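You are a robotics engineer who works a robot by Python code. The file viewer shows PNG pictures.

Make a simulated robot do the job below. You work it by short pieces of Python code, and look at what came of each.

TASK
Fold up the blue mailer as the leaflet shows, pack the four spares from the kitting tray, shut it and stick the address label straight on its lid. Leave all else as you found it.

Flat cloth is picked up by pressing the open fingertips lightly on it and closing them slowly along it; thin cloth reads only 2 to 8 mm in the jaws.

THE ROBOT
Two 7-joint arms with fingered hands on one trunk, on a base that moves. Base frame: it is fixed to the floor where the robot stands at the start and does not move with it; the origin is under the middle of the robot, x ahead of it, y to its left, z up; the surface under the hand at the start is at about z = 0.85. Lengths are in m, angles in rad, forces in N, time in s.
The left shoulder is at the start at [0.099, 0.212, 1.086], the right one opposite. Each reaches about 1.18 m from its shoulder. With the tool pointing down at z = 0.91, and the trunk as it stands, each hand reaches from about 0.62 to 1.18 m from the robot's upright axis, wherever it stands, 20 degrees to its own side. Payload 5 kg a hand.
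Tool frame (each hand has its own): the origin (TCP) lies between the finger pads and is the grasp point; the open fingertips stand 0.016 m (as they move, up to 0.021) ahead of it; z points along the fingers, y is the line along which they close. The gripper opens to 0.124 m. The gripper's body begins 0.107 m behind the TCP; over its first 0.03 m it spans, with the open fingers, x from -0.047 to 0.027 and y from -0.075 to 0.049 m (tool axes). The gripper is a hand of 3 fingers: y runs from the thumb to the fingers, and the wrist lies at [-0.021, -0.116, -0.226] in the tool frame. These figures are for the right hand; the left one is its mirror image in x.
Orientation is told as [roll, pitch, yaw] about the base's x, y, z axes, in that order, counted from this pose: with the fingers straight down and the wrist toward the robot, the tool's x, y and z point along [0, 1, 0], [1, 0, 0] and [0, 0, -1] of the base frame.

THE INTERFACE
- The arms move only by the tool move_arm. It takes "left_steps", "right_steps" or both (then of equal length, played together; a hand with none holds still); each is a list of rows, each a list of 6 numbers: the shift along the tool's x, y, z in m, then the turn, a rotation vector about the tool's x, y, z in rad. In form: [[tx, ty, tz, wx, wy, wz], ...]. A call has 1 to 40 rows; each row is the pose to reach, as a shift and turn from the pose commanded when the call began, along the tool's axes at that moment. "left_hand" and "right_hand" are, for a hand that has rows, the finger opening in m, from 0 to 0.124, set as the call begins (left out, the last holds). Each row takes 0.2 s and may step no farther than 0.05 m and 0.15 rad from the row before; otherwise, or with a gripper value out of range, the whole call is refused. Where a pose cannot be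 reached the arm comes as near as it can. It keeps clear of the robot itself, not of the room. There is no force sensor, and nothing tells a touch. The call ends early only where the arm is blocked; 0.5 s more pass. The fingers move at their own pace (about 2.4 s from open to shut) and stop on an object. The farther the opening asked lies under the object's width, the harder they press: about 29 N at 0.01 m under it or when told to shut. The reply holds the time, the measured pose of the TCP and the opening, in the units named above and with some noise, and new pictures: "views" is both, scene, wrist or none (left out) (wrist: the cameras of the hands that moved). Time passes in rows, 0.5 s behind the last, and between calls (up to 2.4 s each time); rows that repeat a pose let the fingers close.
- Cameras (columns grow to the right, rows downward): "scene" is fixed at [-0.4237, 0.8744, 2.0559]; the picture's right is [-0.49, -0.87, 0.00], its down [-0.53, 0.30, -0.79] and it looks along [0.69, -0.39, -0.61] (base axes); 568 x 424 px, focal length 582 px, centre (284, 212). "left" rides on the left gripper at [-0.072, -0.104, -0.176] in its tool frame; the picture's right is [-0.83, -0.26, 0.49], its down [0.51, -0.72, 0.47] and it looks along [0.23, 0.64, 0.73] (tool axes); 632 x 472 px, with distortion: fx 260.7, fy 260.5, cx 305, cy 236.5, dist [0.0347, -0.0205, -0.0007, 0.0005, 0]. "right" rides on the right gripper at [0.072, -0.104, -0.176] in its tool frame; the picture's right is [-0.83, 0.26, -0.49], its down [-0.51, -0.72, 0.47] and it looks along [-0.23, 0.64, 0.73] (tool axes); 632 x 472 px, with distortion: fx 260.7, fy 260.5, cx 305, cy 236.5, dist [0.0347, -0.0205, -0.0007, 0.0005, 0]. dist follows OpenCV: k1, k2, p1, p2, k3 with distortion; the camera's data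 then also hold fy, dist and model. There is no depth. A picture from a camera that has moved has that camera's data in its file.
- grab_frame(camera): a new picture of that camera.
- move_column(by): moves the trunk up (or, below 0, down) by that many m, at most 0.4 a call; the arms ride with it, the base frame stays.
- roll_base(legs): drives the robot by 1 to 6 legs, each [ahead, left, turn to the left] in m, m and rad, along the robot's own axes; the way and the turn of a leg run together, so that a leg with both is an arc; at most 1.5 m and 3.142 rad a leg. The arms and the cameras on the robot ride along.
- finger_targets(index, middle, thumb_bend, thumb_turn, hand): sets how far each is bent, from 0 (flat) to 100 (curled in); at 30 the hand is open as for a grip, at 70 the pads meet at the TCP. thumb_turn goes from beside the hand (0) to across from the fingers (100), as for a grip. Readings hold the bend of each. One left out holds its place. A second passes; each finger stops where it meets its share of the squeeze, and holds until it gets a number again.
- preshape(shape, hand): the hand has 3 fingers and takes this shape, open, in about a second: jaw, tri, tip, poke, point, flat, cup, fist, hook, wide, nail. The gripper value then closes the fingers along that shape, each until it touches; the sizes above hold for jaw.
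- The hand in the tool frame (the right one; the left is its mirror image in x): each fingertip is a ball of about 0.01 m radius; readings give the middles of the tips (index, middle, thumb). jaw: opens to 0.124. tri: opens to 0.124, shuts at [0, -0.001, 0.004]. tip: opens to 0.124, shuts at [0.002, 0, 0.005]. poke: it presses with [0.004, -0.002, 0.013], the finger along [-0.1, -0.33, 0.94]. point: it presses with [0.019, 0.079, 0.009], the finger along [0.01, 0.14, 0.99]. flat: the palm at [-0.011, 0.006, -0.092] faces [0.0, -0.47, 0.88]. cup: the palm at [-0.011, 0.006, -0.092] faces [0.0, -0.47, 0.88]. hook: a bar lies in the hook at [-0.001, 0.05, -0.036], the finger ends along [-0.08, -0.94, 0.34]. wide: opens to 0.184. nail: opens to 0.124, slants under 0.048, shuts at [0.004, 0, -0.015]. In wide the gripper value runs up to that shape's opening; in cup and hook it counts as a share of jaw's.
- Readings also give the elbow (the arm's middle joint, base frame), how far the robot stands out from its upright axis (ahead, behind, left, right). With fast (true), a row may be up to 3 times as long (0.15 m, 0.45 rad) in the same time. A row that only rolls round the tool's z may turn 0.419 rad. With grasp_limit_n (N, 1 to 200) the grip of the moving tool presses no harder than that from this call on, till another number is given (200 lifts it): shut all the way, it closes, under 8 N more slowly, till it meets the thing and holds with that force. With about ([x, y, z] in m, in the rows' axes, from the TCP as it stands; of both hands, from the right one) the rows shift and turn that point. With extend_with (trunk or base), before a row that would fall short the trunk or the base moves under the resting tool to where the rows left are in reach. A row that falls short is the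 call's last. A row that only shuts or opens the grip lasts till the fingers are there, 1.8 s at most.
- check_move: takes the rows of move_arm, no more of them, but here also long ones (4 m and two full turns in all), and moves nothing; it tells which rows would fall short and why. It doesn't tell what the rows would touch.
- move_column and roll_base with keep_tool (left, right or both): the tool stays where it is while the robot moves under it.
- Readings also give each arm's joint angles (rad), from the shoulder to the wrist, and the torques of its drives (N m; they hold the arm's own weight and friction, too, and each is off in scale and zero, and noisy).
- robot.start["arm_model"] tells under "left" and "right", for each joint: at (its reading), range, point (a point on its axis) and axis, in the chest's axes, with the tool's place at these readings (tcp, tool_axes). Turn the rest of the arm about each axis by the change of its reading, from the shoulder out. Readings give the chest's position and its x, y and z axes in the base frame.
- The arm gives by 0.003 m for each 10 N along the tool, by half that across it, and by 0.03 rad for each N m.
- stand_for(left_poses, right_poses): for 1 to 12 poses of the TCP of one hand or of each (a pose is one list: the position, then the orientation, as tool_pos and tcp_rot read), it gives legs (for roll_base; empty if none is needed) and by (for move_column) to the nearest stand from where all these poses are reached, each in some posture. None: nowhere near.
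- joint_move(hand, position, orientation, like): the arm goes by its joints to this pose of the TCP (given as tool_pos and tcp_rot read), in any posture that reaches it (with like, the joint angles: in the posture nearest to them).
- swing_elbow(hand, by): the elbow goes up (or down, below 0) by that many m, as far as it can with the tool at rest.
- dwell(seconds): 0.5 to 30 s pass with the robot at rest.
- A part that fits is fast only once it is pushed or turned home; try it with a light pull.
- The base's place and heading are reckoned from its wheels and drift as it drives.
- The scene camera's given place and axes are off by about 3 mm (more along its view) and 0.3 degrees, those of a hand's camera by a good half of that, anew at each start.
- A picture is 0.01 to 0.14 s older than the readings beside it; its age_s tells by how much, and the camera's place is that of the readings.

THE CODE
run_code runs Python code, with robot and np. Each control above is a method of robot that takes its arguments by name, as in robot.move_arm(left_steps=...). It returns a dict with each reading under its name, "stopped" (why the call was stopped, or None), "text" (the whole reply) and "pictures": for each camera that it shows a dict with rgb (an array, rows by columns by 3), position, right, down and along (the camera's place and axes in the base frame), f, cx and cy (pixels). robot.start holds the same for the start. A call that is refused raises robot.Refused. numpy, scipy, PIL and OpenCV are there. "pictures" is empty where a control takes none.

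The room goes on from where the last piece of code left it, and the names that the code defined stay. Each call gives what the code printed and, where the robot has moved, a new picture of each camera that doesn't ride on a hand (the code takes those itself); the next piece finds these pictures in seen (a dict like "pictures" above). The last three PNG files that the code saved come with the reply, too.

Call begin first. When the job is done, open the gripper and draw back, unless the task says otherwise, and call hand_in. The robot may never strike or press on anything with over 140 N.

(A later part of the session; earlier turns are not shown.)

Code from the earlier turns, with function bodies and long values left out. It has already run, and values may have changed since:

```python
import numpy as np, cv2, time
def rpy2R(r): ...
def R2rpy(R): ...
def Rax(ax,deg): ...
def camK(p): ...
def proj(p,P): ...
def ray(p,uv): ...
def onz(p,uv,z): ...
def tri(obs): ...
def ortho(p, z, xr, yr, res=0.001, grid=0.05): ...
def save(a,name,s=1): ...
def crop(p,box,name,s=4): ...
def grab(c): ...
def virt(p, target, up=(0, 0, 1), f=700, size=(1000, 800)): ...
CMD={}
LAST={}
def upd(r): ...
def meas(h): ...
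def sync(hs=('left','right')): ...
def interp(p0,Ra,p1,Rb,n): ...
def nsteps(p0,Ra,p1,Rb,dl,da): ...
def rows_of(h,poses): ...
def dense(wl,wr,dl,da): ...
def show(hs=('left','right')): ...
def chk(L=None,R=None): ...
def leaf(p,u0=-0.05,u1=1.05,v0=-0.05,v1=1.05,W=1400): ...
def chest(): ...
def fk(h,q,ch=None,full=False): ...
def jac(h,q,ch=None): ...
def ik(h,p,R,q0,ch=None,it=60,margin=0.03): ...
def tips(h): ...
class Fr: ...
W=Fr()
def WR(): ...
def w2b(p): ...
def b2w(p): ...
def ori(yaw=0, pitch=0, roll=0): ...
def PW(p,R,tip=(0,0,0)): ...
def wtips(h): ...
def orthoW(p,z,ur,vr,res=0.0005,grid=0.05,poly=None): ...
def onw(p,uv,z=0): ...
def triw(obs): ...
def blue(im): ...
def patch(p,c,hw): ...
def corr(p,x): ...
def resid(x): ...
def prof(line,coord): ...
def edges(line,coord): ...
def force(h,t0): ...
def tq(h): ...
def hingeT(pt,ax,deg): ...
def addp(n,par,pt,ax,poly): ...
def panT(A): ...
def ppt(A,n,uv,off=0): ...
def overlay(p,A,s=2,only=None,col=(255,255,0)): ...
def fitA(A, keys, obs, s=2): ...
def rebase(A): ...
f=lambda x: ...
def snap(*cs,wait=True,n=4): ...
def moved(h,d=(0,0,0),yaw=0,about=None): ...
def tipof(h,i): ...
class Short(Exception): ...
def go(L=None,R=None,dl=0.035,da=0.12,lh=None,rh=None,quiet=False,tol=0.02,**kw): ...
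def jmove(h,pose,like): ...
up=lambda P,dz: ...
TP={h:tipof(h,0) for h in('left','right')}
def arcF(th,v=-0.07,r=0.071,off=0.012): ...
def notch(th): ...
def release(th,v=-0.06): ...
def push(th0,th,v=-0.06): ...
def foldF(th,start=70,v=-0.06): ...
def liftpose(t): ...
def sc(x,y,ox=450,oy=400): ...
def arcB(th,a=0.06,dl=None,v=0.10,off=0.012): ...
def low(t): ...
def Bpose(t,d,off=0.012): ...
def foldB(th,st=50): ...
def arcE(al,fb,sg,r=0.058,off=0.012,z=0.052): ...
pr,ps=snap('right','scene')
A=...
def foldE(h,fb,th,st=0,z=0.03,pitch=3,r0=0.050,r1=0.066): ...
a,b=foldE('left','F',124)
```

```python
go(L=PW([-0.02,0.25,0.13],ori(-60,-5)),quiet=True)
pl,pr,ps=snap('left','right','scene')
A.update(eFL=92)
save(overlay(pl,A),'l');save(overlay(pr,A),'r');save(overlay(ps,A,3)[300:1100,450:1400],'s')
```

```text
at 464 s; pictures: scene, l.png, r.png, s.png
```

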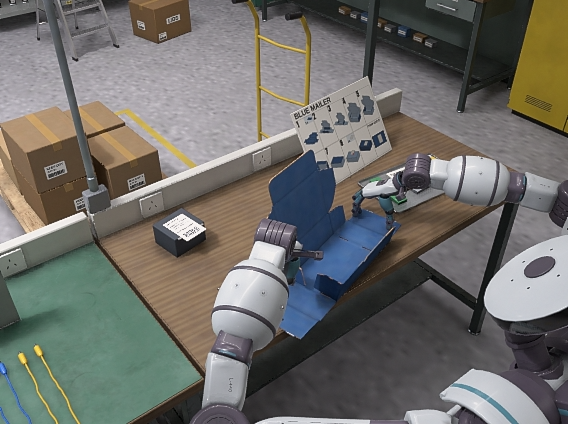

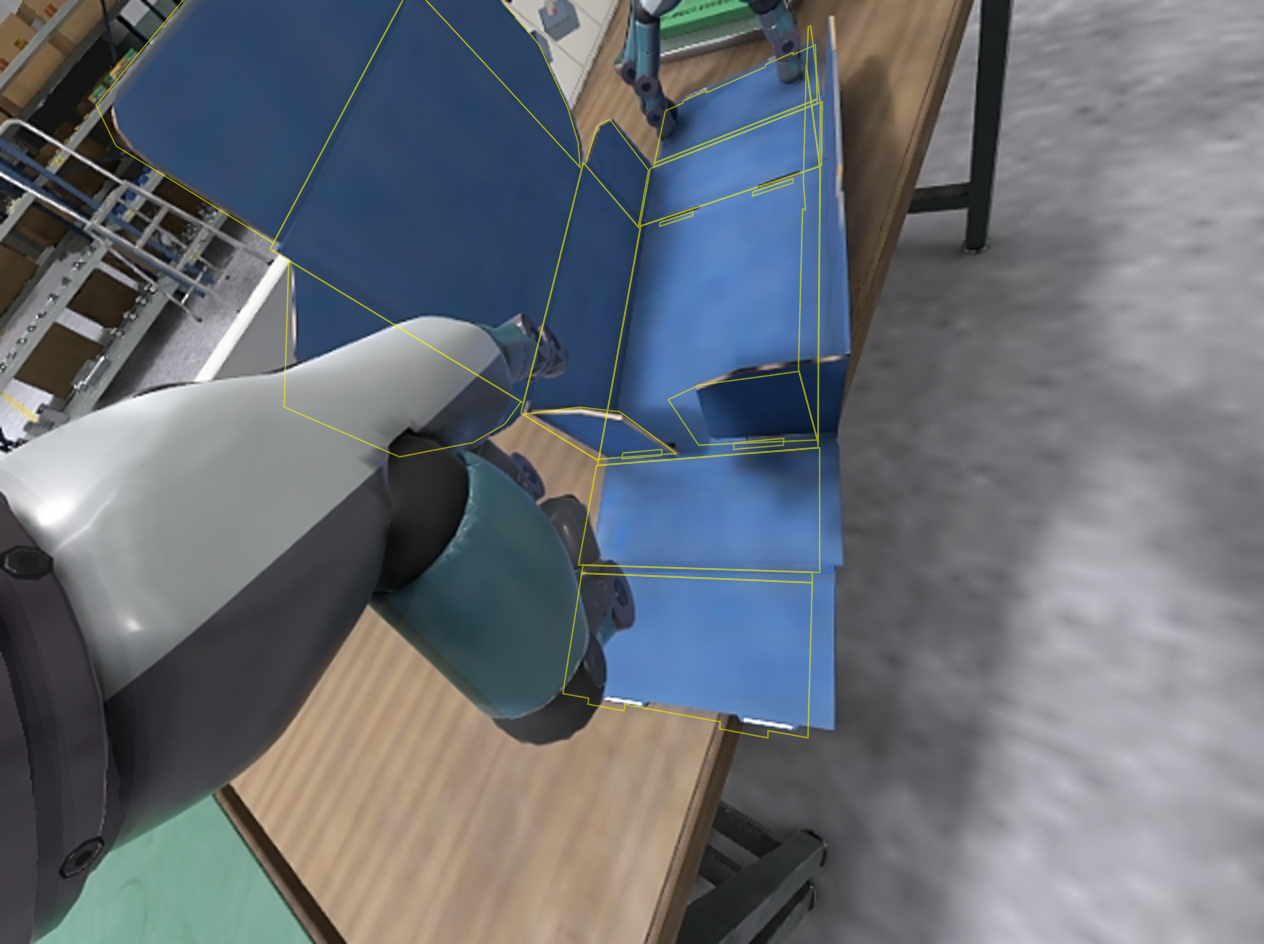

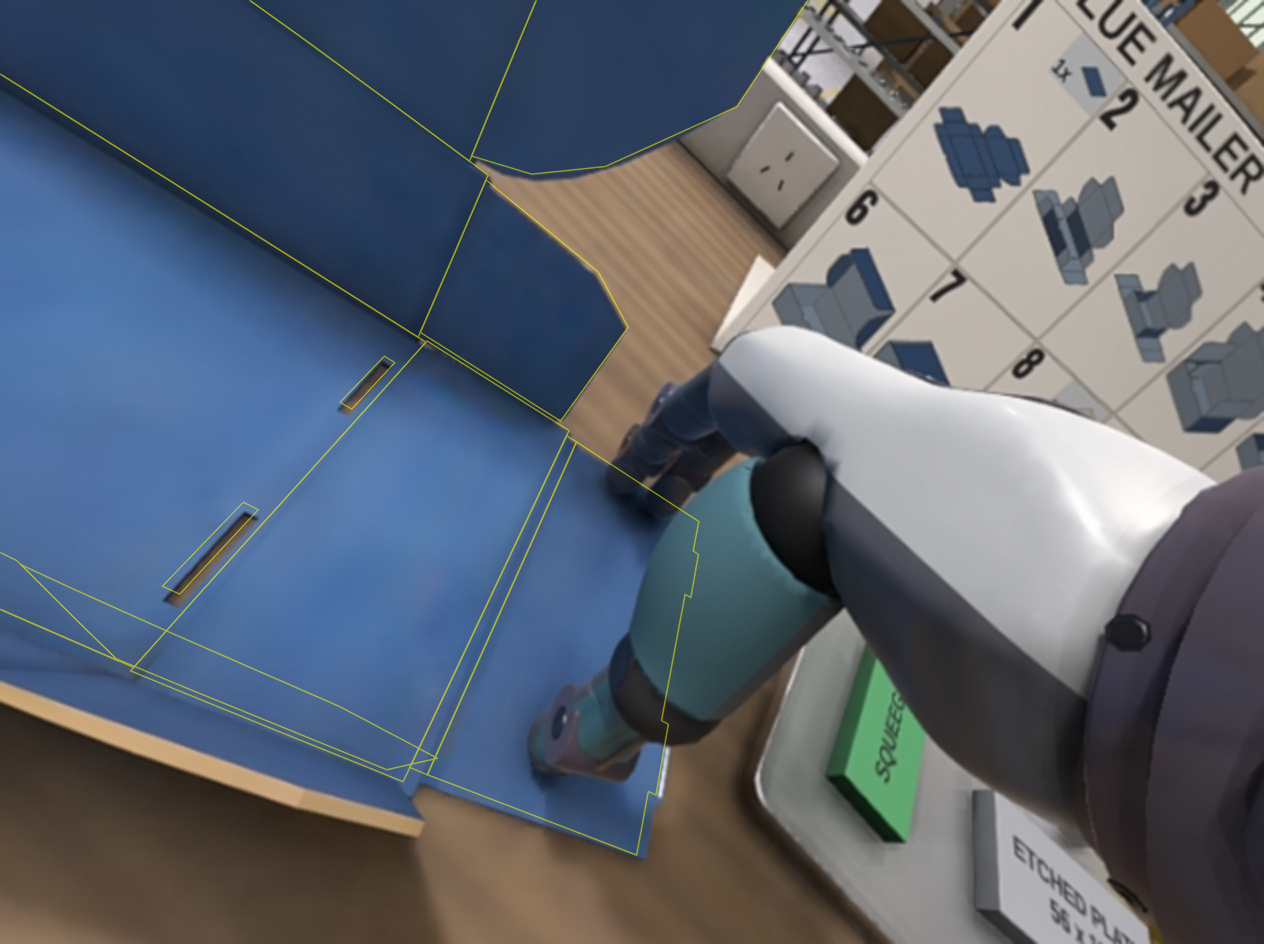

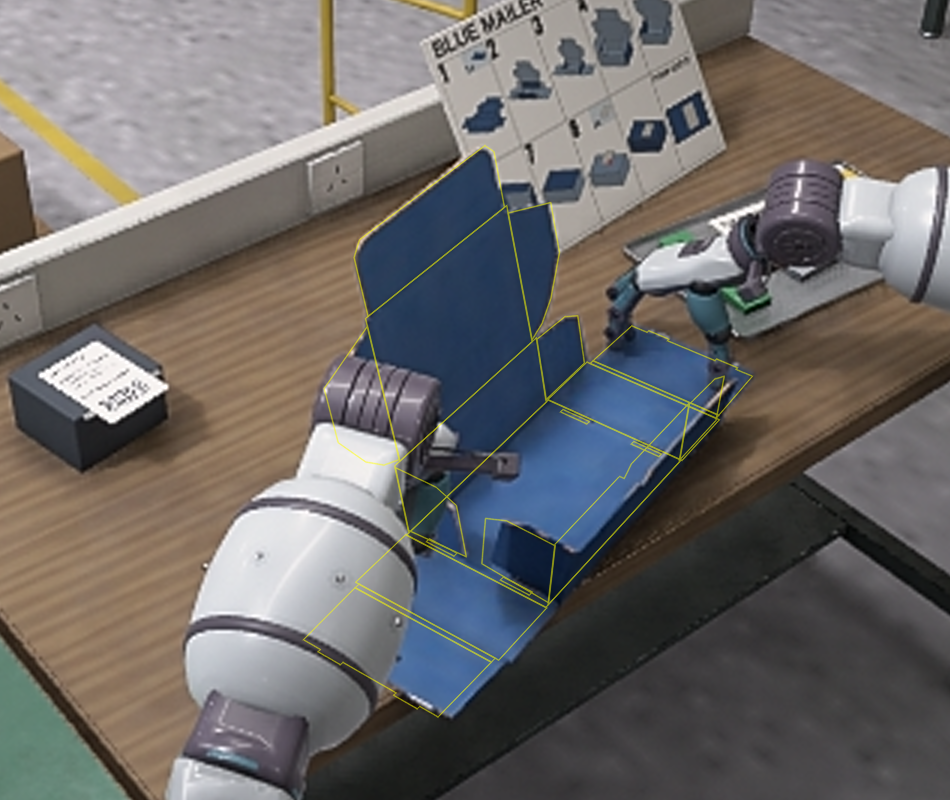

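```python
A=fitA(dict(A,F=78),['du','dv','yaw','F','eFL'],[(pl,'base',(-.076,.294),(834,728)),(pl,'base',(-.082,.208),(843,564)),(pl,'F',(-.162,.124),(850,354)),(pl,'eFL',(-.145,.2015),(696,386)),(pl,'eFL',(-.084,.2015),(713,437)),(pr,'base',(-.0435,-.1215),(210,559)),(pr,'base',(.0435,-.1215),(366,386)),(pr,'base',(-.076,-.294),(645,857)),(pr,'F',(-.145,-.2015),(421,828))])
rebase(A)
Rq=ori(-50,8)
P=lambda th,off=0.012: PW(arcF(th,0.09,0.06,off),Rq,TP['left'])
go(L=[PW([-0.14,0.14,0.12],Rq,TP['left']),P(75,0.03)],quiet=True)
go(L=[P(t) for t in (75,80,85,90,93)],dl=0.01,quiet=True)
a=snap('right')
go(L=[P(t) for t in (88,83,78)]+[P(75,0.03)],dl=0.01,quiet=True)
b=snap('right')
save(overlay(a,dict(A,F=90))[450:,:700],'a');save(overlay(b,dict(A,F=90))[450:,:700],'b')
```

```text
{'du': -0.0069, 'dv': -0.0017, 'yaw': 1.4152, 'F': 78.6963, 'eFL': 89.3762} res px [ 1.8  3.4 -0.4  1.1 -1.   0.9 -0.5 -0.1 -2.2 -0.   1.2 -0.  -0.8  0.6 -0.3 -0.1  1.5  1.3]
W [0.6241 0.1017 0.85  ] 25.0432
TEXT ['left hand out of reach, approached as far as the arm can: row 6 (row 6: joint 4 at its end (1 is at the shoulder); short by 0.026 m and 0.035 rad)']
STOPPED None
left pos [0.3646 0.2406 0.9342] err [-13.8  48.7  74.7] rot err [ 1.   1.4 -1.5] open 0.1056 q [2.229, 1.169, -1.3, 2.51, 1.25, -1.19, 0.833]
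Traceback (most recent call last):
  File "code62", line 6, in <module>
    go(L=[PW([-0.14,0.14,0.12],Rq,TP['left']),P(75,0.03)],quiet=True)
    ~~^^^^^^^^^^^^^^^^^^^^^^^^^^^^^^^^^^^^^^^^^^^^^^^^^^^^^^^^^^^^^^^
Short
at 466 s; pictures: scene
```

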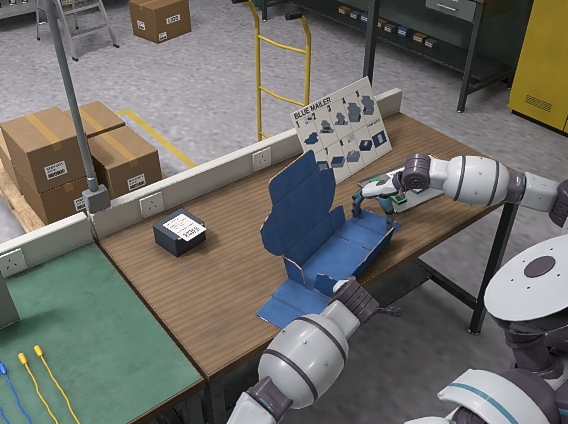

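```python
print(wtips('left'))
Rq=ori(-76,8)
P=lambda th,off=0.012: PW(arcF(th,0.10,0.06,off),Rq,TP['left'])
go(L=[PW([-0.13,0.16,0.13],Rq,TP['left']),P(75,0.03)])
go(L=[P(t) for t in (75,80,85,90,93)],dl=0.01,quiet=True)
a=snap('right')
go(L=[P(t) for t in (88,83,78)]+[P(75,0.03)],dl=0.01,quiet=True)
b=snap('right')
save(overlay(a,dict(A,F=90))[450:,:700],'a');save(overlay(b,dict(A,F=90))[450:,:700],'b')
```

```text
[[-0.1185  0.1386  0.1219]
 [-0.1724  0.2512  0.1396]
 [-0.1883  0.236   0.1335]]
left pos [0.4136 0.2377 0.8604] err [2.8 1.8 0.9] rot err [-0.3  0.4 -0. ] open 0.1056 q [2.073, 1.159, -1.381, 2.3, 1.459, -0.873, 0.155]
at 472 s; pictures: scene, a.png, b.png
```

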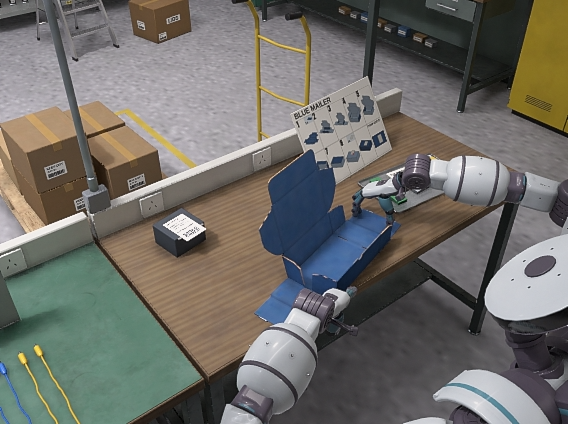

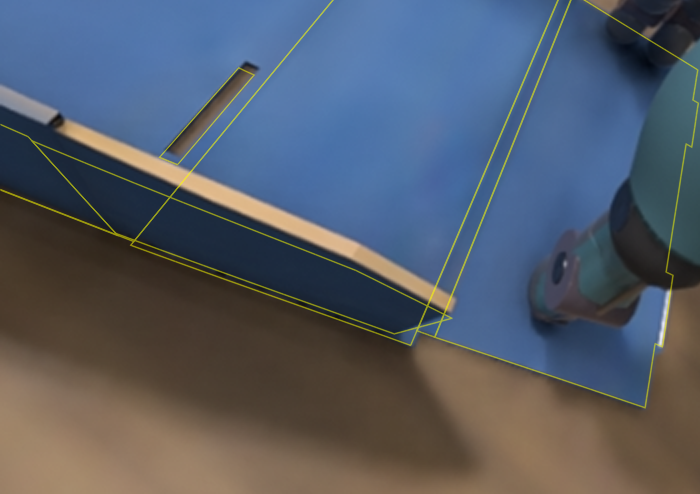

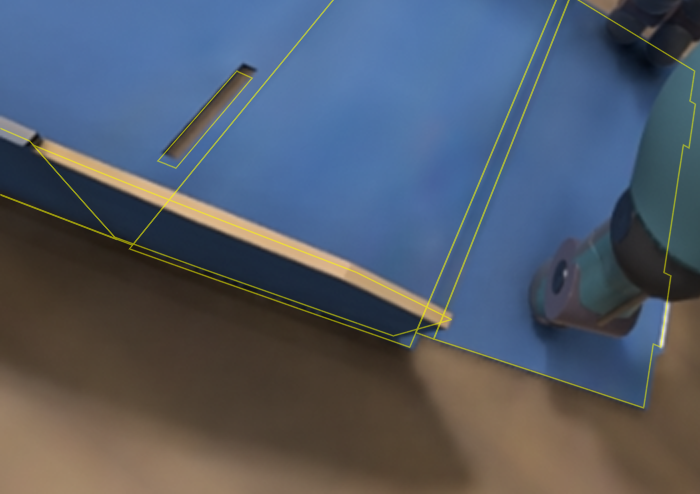

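```python
A['F']=90
go(L=[moved('left',(-0.01,0.05,0.05)),PW([-0.05,0.45,0.16],ori(-70,0))],quiet=True)
go(R=[moved('right',(0,0,0.04)),PW([-0.05,-0.25,0.14],ori(0,0)),PW([-0.081,0.0,0.14],ori(0,0))],rh=0.05,quiet=True)
go(R=PW([-0.081,0.002,0.055],ori(0,0)),dl=0.02)
go(R=CMD['right'],rh=0.0,grasp_limit_n=28,quiet=True)
def slide(h,o,yaw,**kw):
    p,R=CMD[h]; rel=b2w(p); Rrel=WR().T@R; o0,y0=W.o.copy(),W.yaw; path=[]
    for t in np.linspace(0,1,7)[1:]:
        W.o=o0+(np.array([o[0],o[1],0.85])-o0)*t; W.yaw=y0+(yaw-y0)*t; path.append((w2b(rel),WR()@Rrel))
    go(**{'L' if h=='left' else 'R':path},dl=0.01,da=0.04,**kw)
slide('right',(0.568,0.170),8.3)
go(R=CMD['right'],rh=0.05,quiet=True)
go(R=[moved('right',(0,0,0.09)),PW([-0.02,-0.25,0.13],ori(55,0))],L=[CMD['left'],PW([-0.02,0.25,0.13],ori(-55,0))])
pl,pr,ps=snap('left','right','scene')
save(overlay(pl,A),'l');save(overlay(pr,A),'r')
```

```text
right pos [0.5544 0.0721 0.9042] err [ 4.5  2.8 -0.8] rot err [ 0.  -0.2 -0.2] open 0.0491 q [2.339, 0.815, -1.571, 2.096, 1.133, -1.253, 1.058]
right pos [0.4904 0.1613 0.903 ] err [ 2.8  1.  -2. ] rot err [-0.1 -0.3  0.1] open 0.0002 q [2.361, 0.557, -1.569, 2.147, 1.061, -1.571, 1.569]
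left pos [0.5133 0.4174 0.9802] err [1.2 2.9 0.2] rot err [-0.1 -0.   0.2] open 0.106 q [2.15, 1.148, -1.194, 1.85, 1.784, -1.251, -0.232]
right pos [ 0.5872 -0.0779  0.9788] err [ 2.9  2.4 -1.2] rot err [-0.1 -0.4  0.1] open 0.0493 q [2.244, 1.058, -1.314, 1.859, 1.768, -1.196, -0.173]
at 490 s; pictures: scene, l.png, r.png
```

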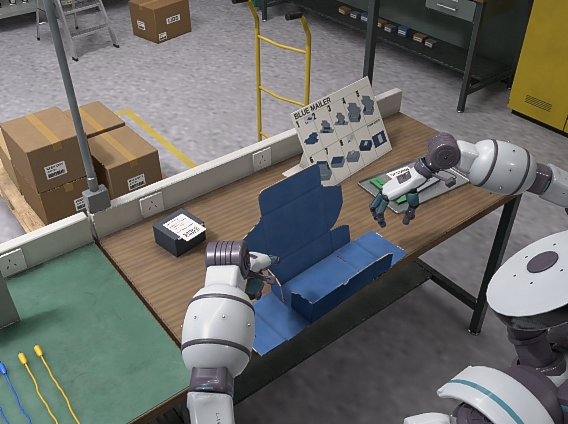

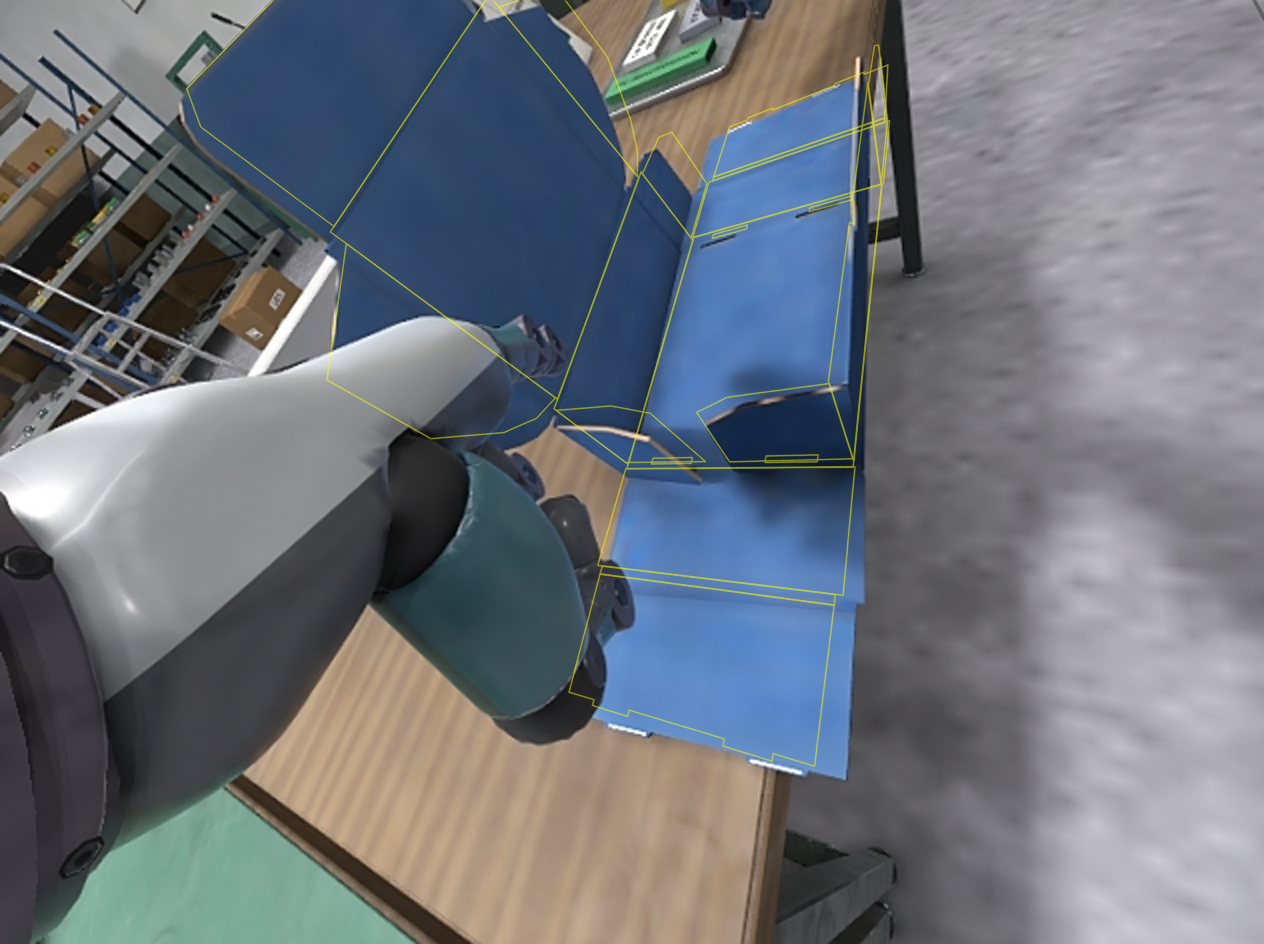

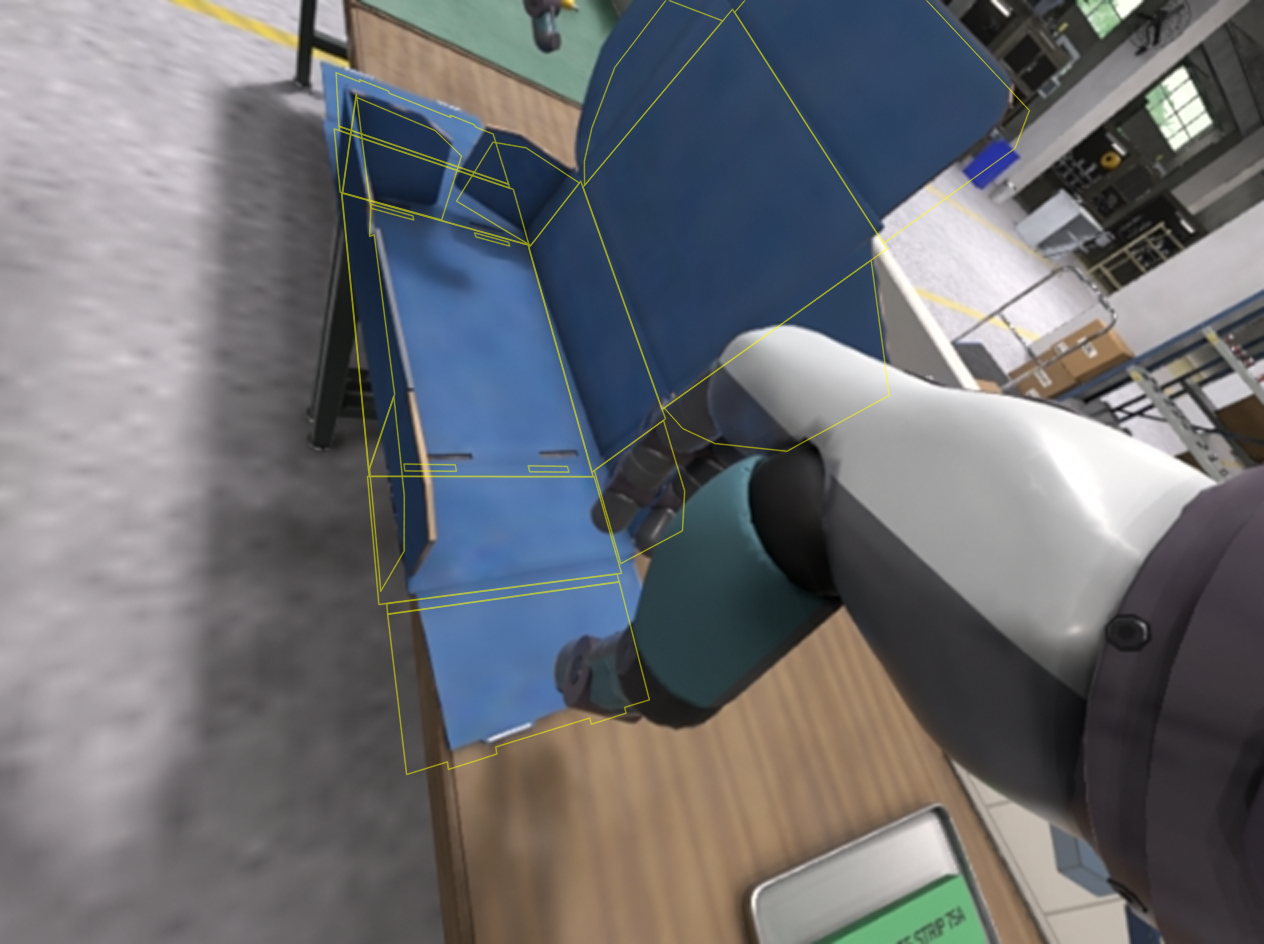

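```python
A=fitA(A,['du','dv','yaw','F','B','eBL','eFL'],[(pl,'base',(-.076,.294),(847,779)),(pl,'base',(-.082,.208),(864,603)),(pl,'F',(-.162,.124),(845,387)),(pl,'eFL',(-.145,.2015),(706,422)),(pl,'eBL',(.145,.2015),(652,439)),(pl,'eBL',(.084,.2015),(703,482)),(pl,'B',(.162,.124),(555,423)),(pl,'base',(.0435,-.1215),(718,242)),(pr,'base',(.0435,-.1215),(558,453)),(pr,'base',(-.076,-.294),(452,749)),(pr,'F',(-.145,-.2015),(433,540)),(pr,'F',(-.162,-.124),(411,390)),(pr,'B',(.162,.124),(577,172))])
rebase(A)
upd(robot.preshape(shape='jaw',hand='left')); upd(robot.preshape(shape='poke',hand='right'))
go(L=[PW([-0.005,0.12,0.14],ori(-80,0)),PW([-0.0,0.02,0.13],ori(-80,0))],R=[PW([-0.02,-0.30,0.13],ori(70,3)),PW([0.0,-0.36,0.11],ori(85,3))],lh=0.11,quiet=True)
upd(robot.finger_targets(index=3,hand='right'))
go(L=PW([0.0,0.02,0.035],ori(-80,0)),R=CMD['right'],dl=0.02,quiet=True); t0=tq('left')
go(L=PW([0.0,0.02,0.008],ori(-80,0)),R=CMD['right'],dl=0.008); print(force('left',t0),wtips('left'))
print(LAST['right_bend'],LAST['right_fingertips']); TP['right']=tipof('right',0)
pl,pr=snap('left','right')
save(overlay(pl,A),'l');save(overlay(pr,A),'r')
```

```text
{'du': 0.0035, 'dv': 0.0083, 'yaw': 3.6669, 'F': 87.5172, 'B': 78.0044, 'eBL': 76.8186, 'eFL': 87.8993} res px [ 0.3  1.9 -1.1 -0.5 -0.2 -1.8 -1.7 -0.2 -1.4 -0.7  1.6  0.7 -1.3  1.2 -1.3  0.6  0.1  1.4 -0.6  1.2 -0.1  1.  -0.4  0.1 -2.5 -2. ]
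W [0.5703 0.1787 0.85  ] 11.9669
left pos [0.5675 0.201  0.8669] err [1.4 2.7 8.9] rot err [-1.  -0.9  0.3] open 0.1123 q [2.028, 0.773, -1.276, 1.777, 1.691, -1.124, -0.365]
right pos [ 0.6479 -0.1716  0.96  ] err [3.  1.9 0. ] rot err [-0.3 -0.3  0.2] open 0.1077 q [2.155, 0.97, -1.237, 1.41, 2.11, -1.524, -1.073]
[ -2.3868  -0.1157 -20.0079] [[ 0.0057 -0.0419  0.0134]
 [ 0.0289 -0.0374  0.0137]
 [-0.0095  0.087   0.0116]]
[2.0, 93.0, 100.0, 100.0] [[0.0158, 0.1155, -0.0263], [-0.0133, -0.0048, -0.056], [0.0088, -0.0041, -0.0499]]
at 501 s; pictures: scene, l.png, r.png
```

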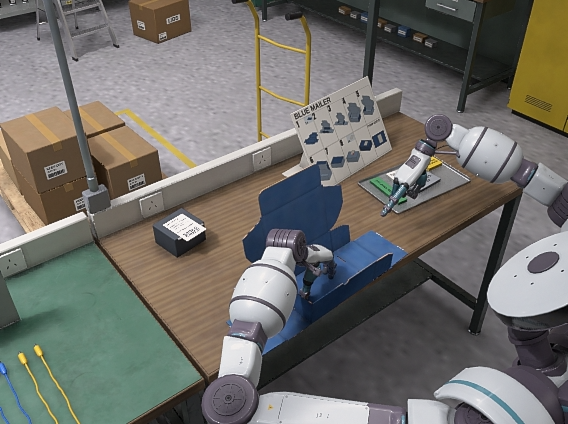

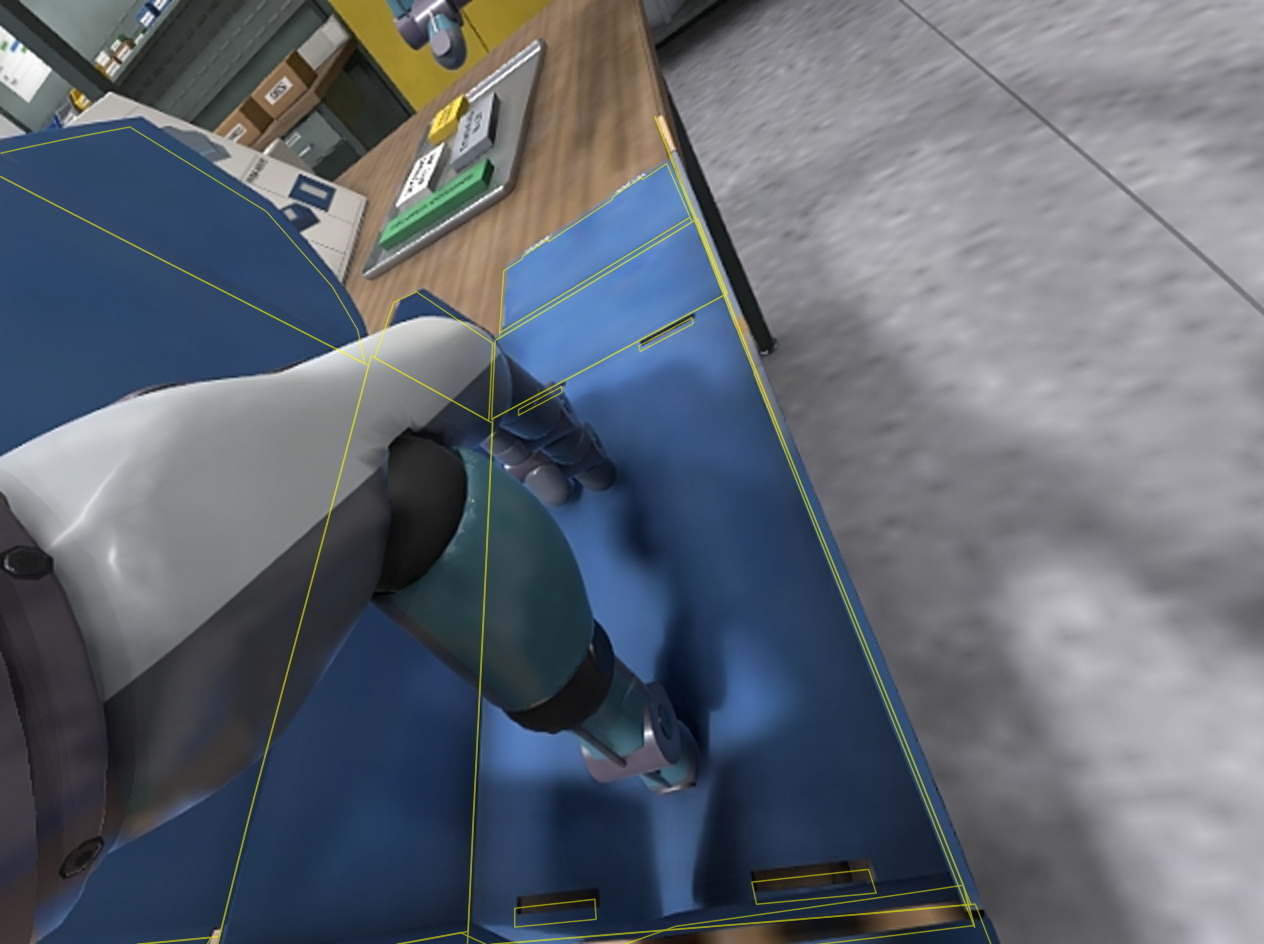

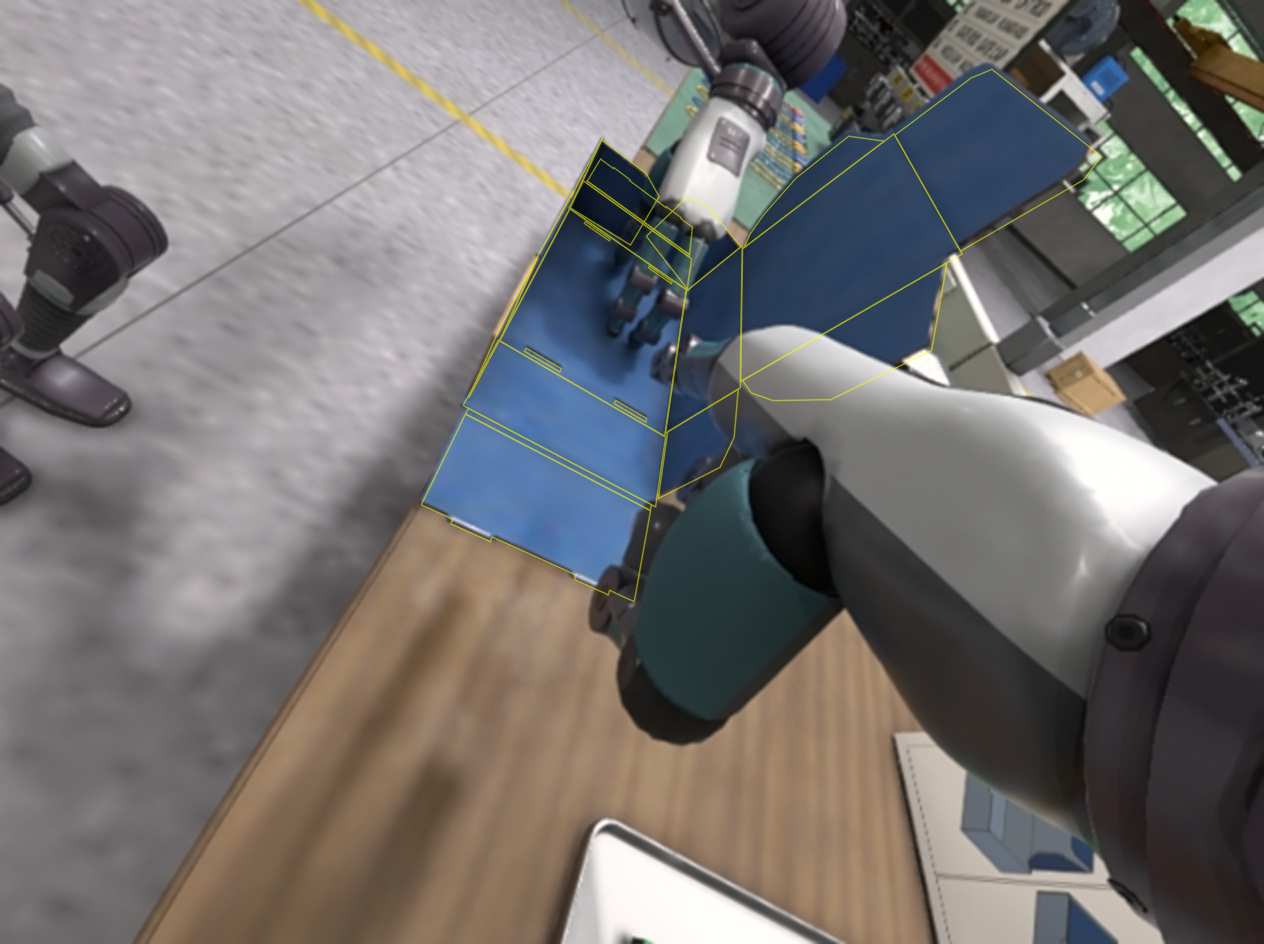

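```python
go(R=[PW([0.11,-0.27,0.10],ori(88,5),TP['right'])],quiet=True)
a,b=foldE('right','B',130,z=0.038,pitch=4,r0=0.054,r1=0.064)
save(overlay(b,dict(A,eBR=95)),'a')
go(R=[PW([0.0,-0.27,0.08],ori(85,5),TP['right'])],quiet=True)
a,b=foldE('right','F',128,z=0.035,pitch=4,r0=0.052,r1=0.064)
go(R=PW([-0.02,-0.25,0.13],ori(60,-5)),quiet=True)
pl,pr=snap('left','right'); A.update(eBR=95,eFR=95)
save(overlay(pl,A),'l');save(overlay(pr,A),'r')
```

```text
at 526 s; pictures: scene, a.png, l.png, r.png
```

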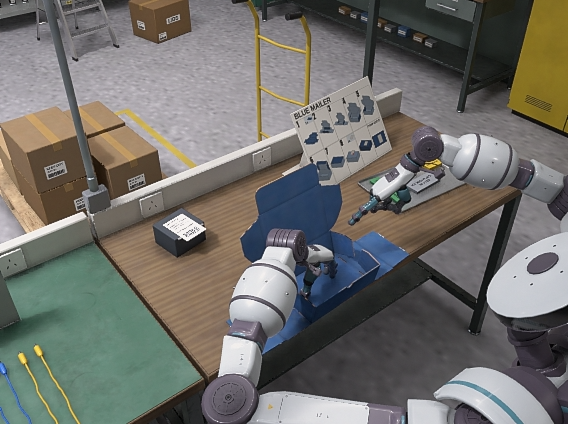

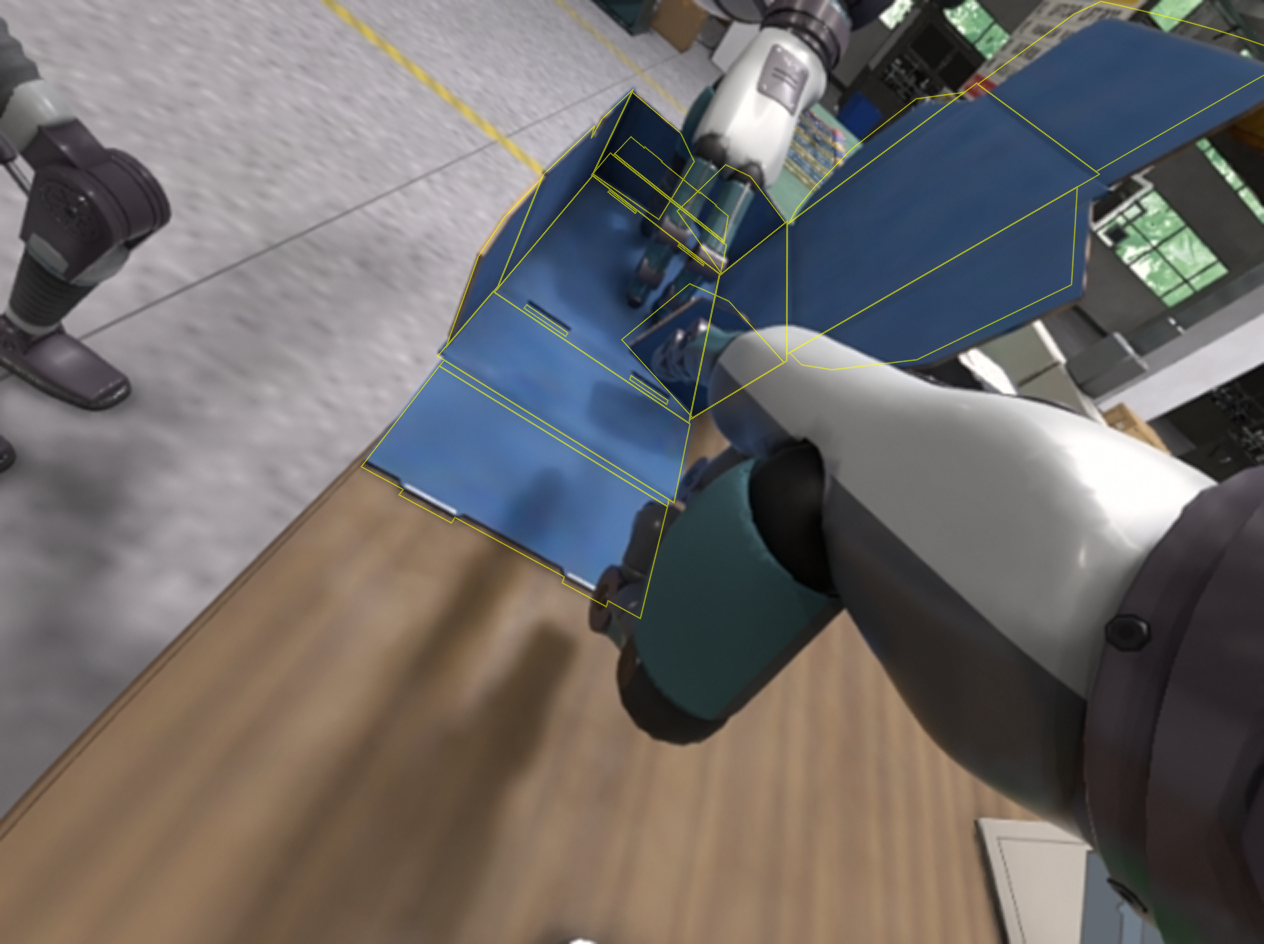

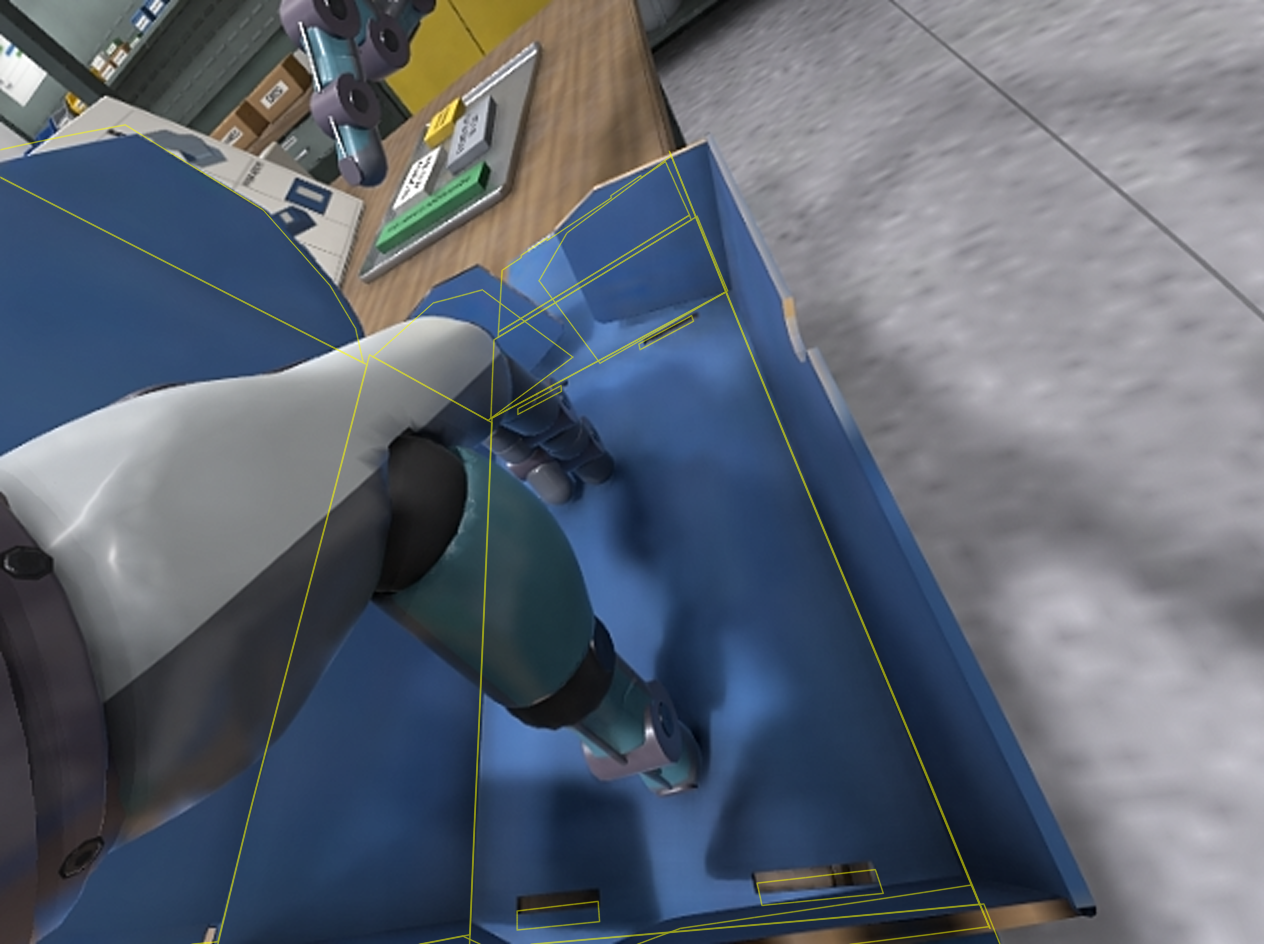

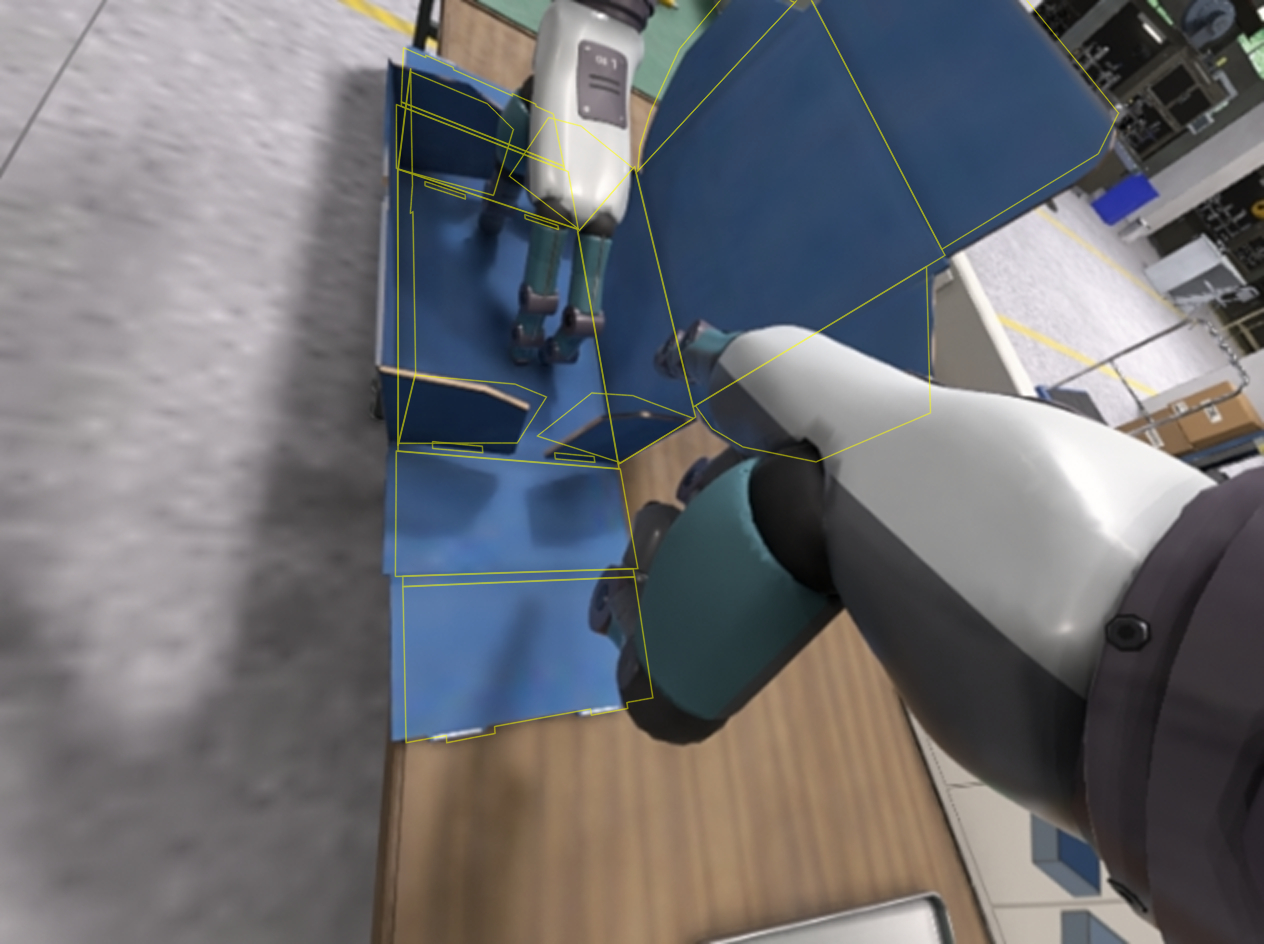

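```python
def nudgeF(h,th=93,st=74):
    sg=1 if h=='left' else -1; key='L' if h=='left' else 'R'; Rq=ori(-sg*78,8)
    P=lambda t,off=0.012,d=(0,0,0): PW(arcF(t,sg*0.10,0.06,off)+d,Rq,TP[h])
    go(**{key:[P(st,0.03,(0,sg*0.08,0.05)),P(st,0.025)]},quiet=True)
    go(**{key:[P(t) for t in np.linspace(st,th,5)]},dl=0.008,quiet=True)
    go(**{key:[P(th-5),P(th-10),P(st,0.025),P(st,0.03,(0,sg*0.12,0.05))]},dl=0.02,quiet=True)
def nudgeB(h,th=93,st=70):
    sg=1 if h=='left' else -1; key='L' if h=='left' else 'R'; Rq=ori(-sg*98,15)
    P=lambda t,off=0.012,d=(0,0,0): PW(arcF(t,sg*0.10,0.05,off)*[-1,1,1]+d,Rq,TP[h])
    go(**{key:[P(st,0.02,(0,sg*0.14,0.02)),P(st,0.02)]},quiet=True)
    go(**{key:[P(t) for t in np.linspace(st,th,9)]},dl=0.004,quiet=True)
    upd(robot.dwell(seconds=1.5))
    go(**{key:[P(th-3),P(th-6),P(th-10),P(st,0.02),P(st,0.02,(0,sg*0.14,0.02))]},dl=0.02,quiet=True)
A=fitA(A,['du','dv','yaw'],[(pr,'base',(-.076,-.294),(392,741)),(pr,'base',(-.082,-.208),(384,573)),(pl,'base',(-.0435,-.1215),(668,328)),(pl,'base',(.0435,.1215),(557,901)),(pl,'base',(-.0435,.1215),(812,877))])
rebase(A)
nudgeF('right'); go(R=PW([0.0,-0.27,0.10],ori(90,10),TP['right']),quiet=True); nudgeB('right')
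go(R=[PW([0.03,-0.27,0.13],ori(80,5),TP['right']),PW([-0.02,-0.25,0.13],ori(60,-5))],quiet=True)
pl,pr=snap('left','right'); A.update(eBR=88,eFR=88,F=90,B=90)
save(overlay(pl,A),'l');save(overlay(pr,A),'r')
```

```text
{'du': -0.0016, 'dv': -0.0024, 'yaw': -0.9709} res px [-0.1  3.1  0.5  2.5  1.2 -0.3 -1.2  1.2  0.3  1.5]
W [0.5692 0.176  0.85  ] 10.996
at 547 s; pictures: scene, l.png, r.png
```

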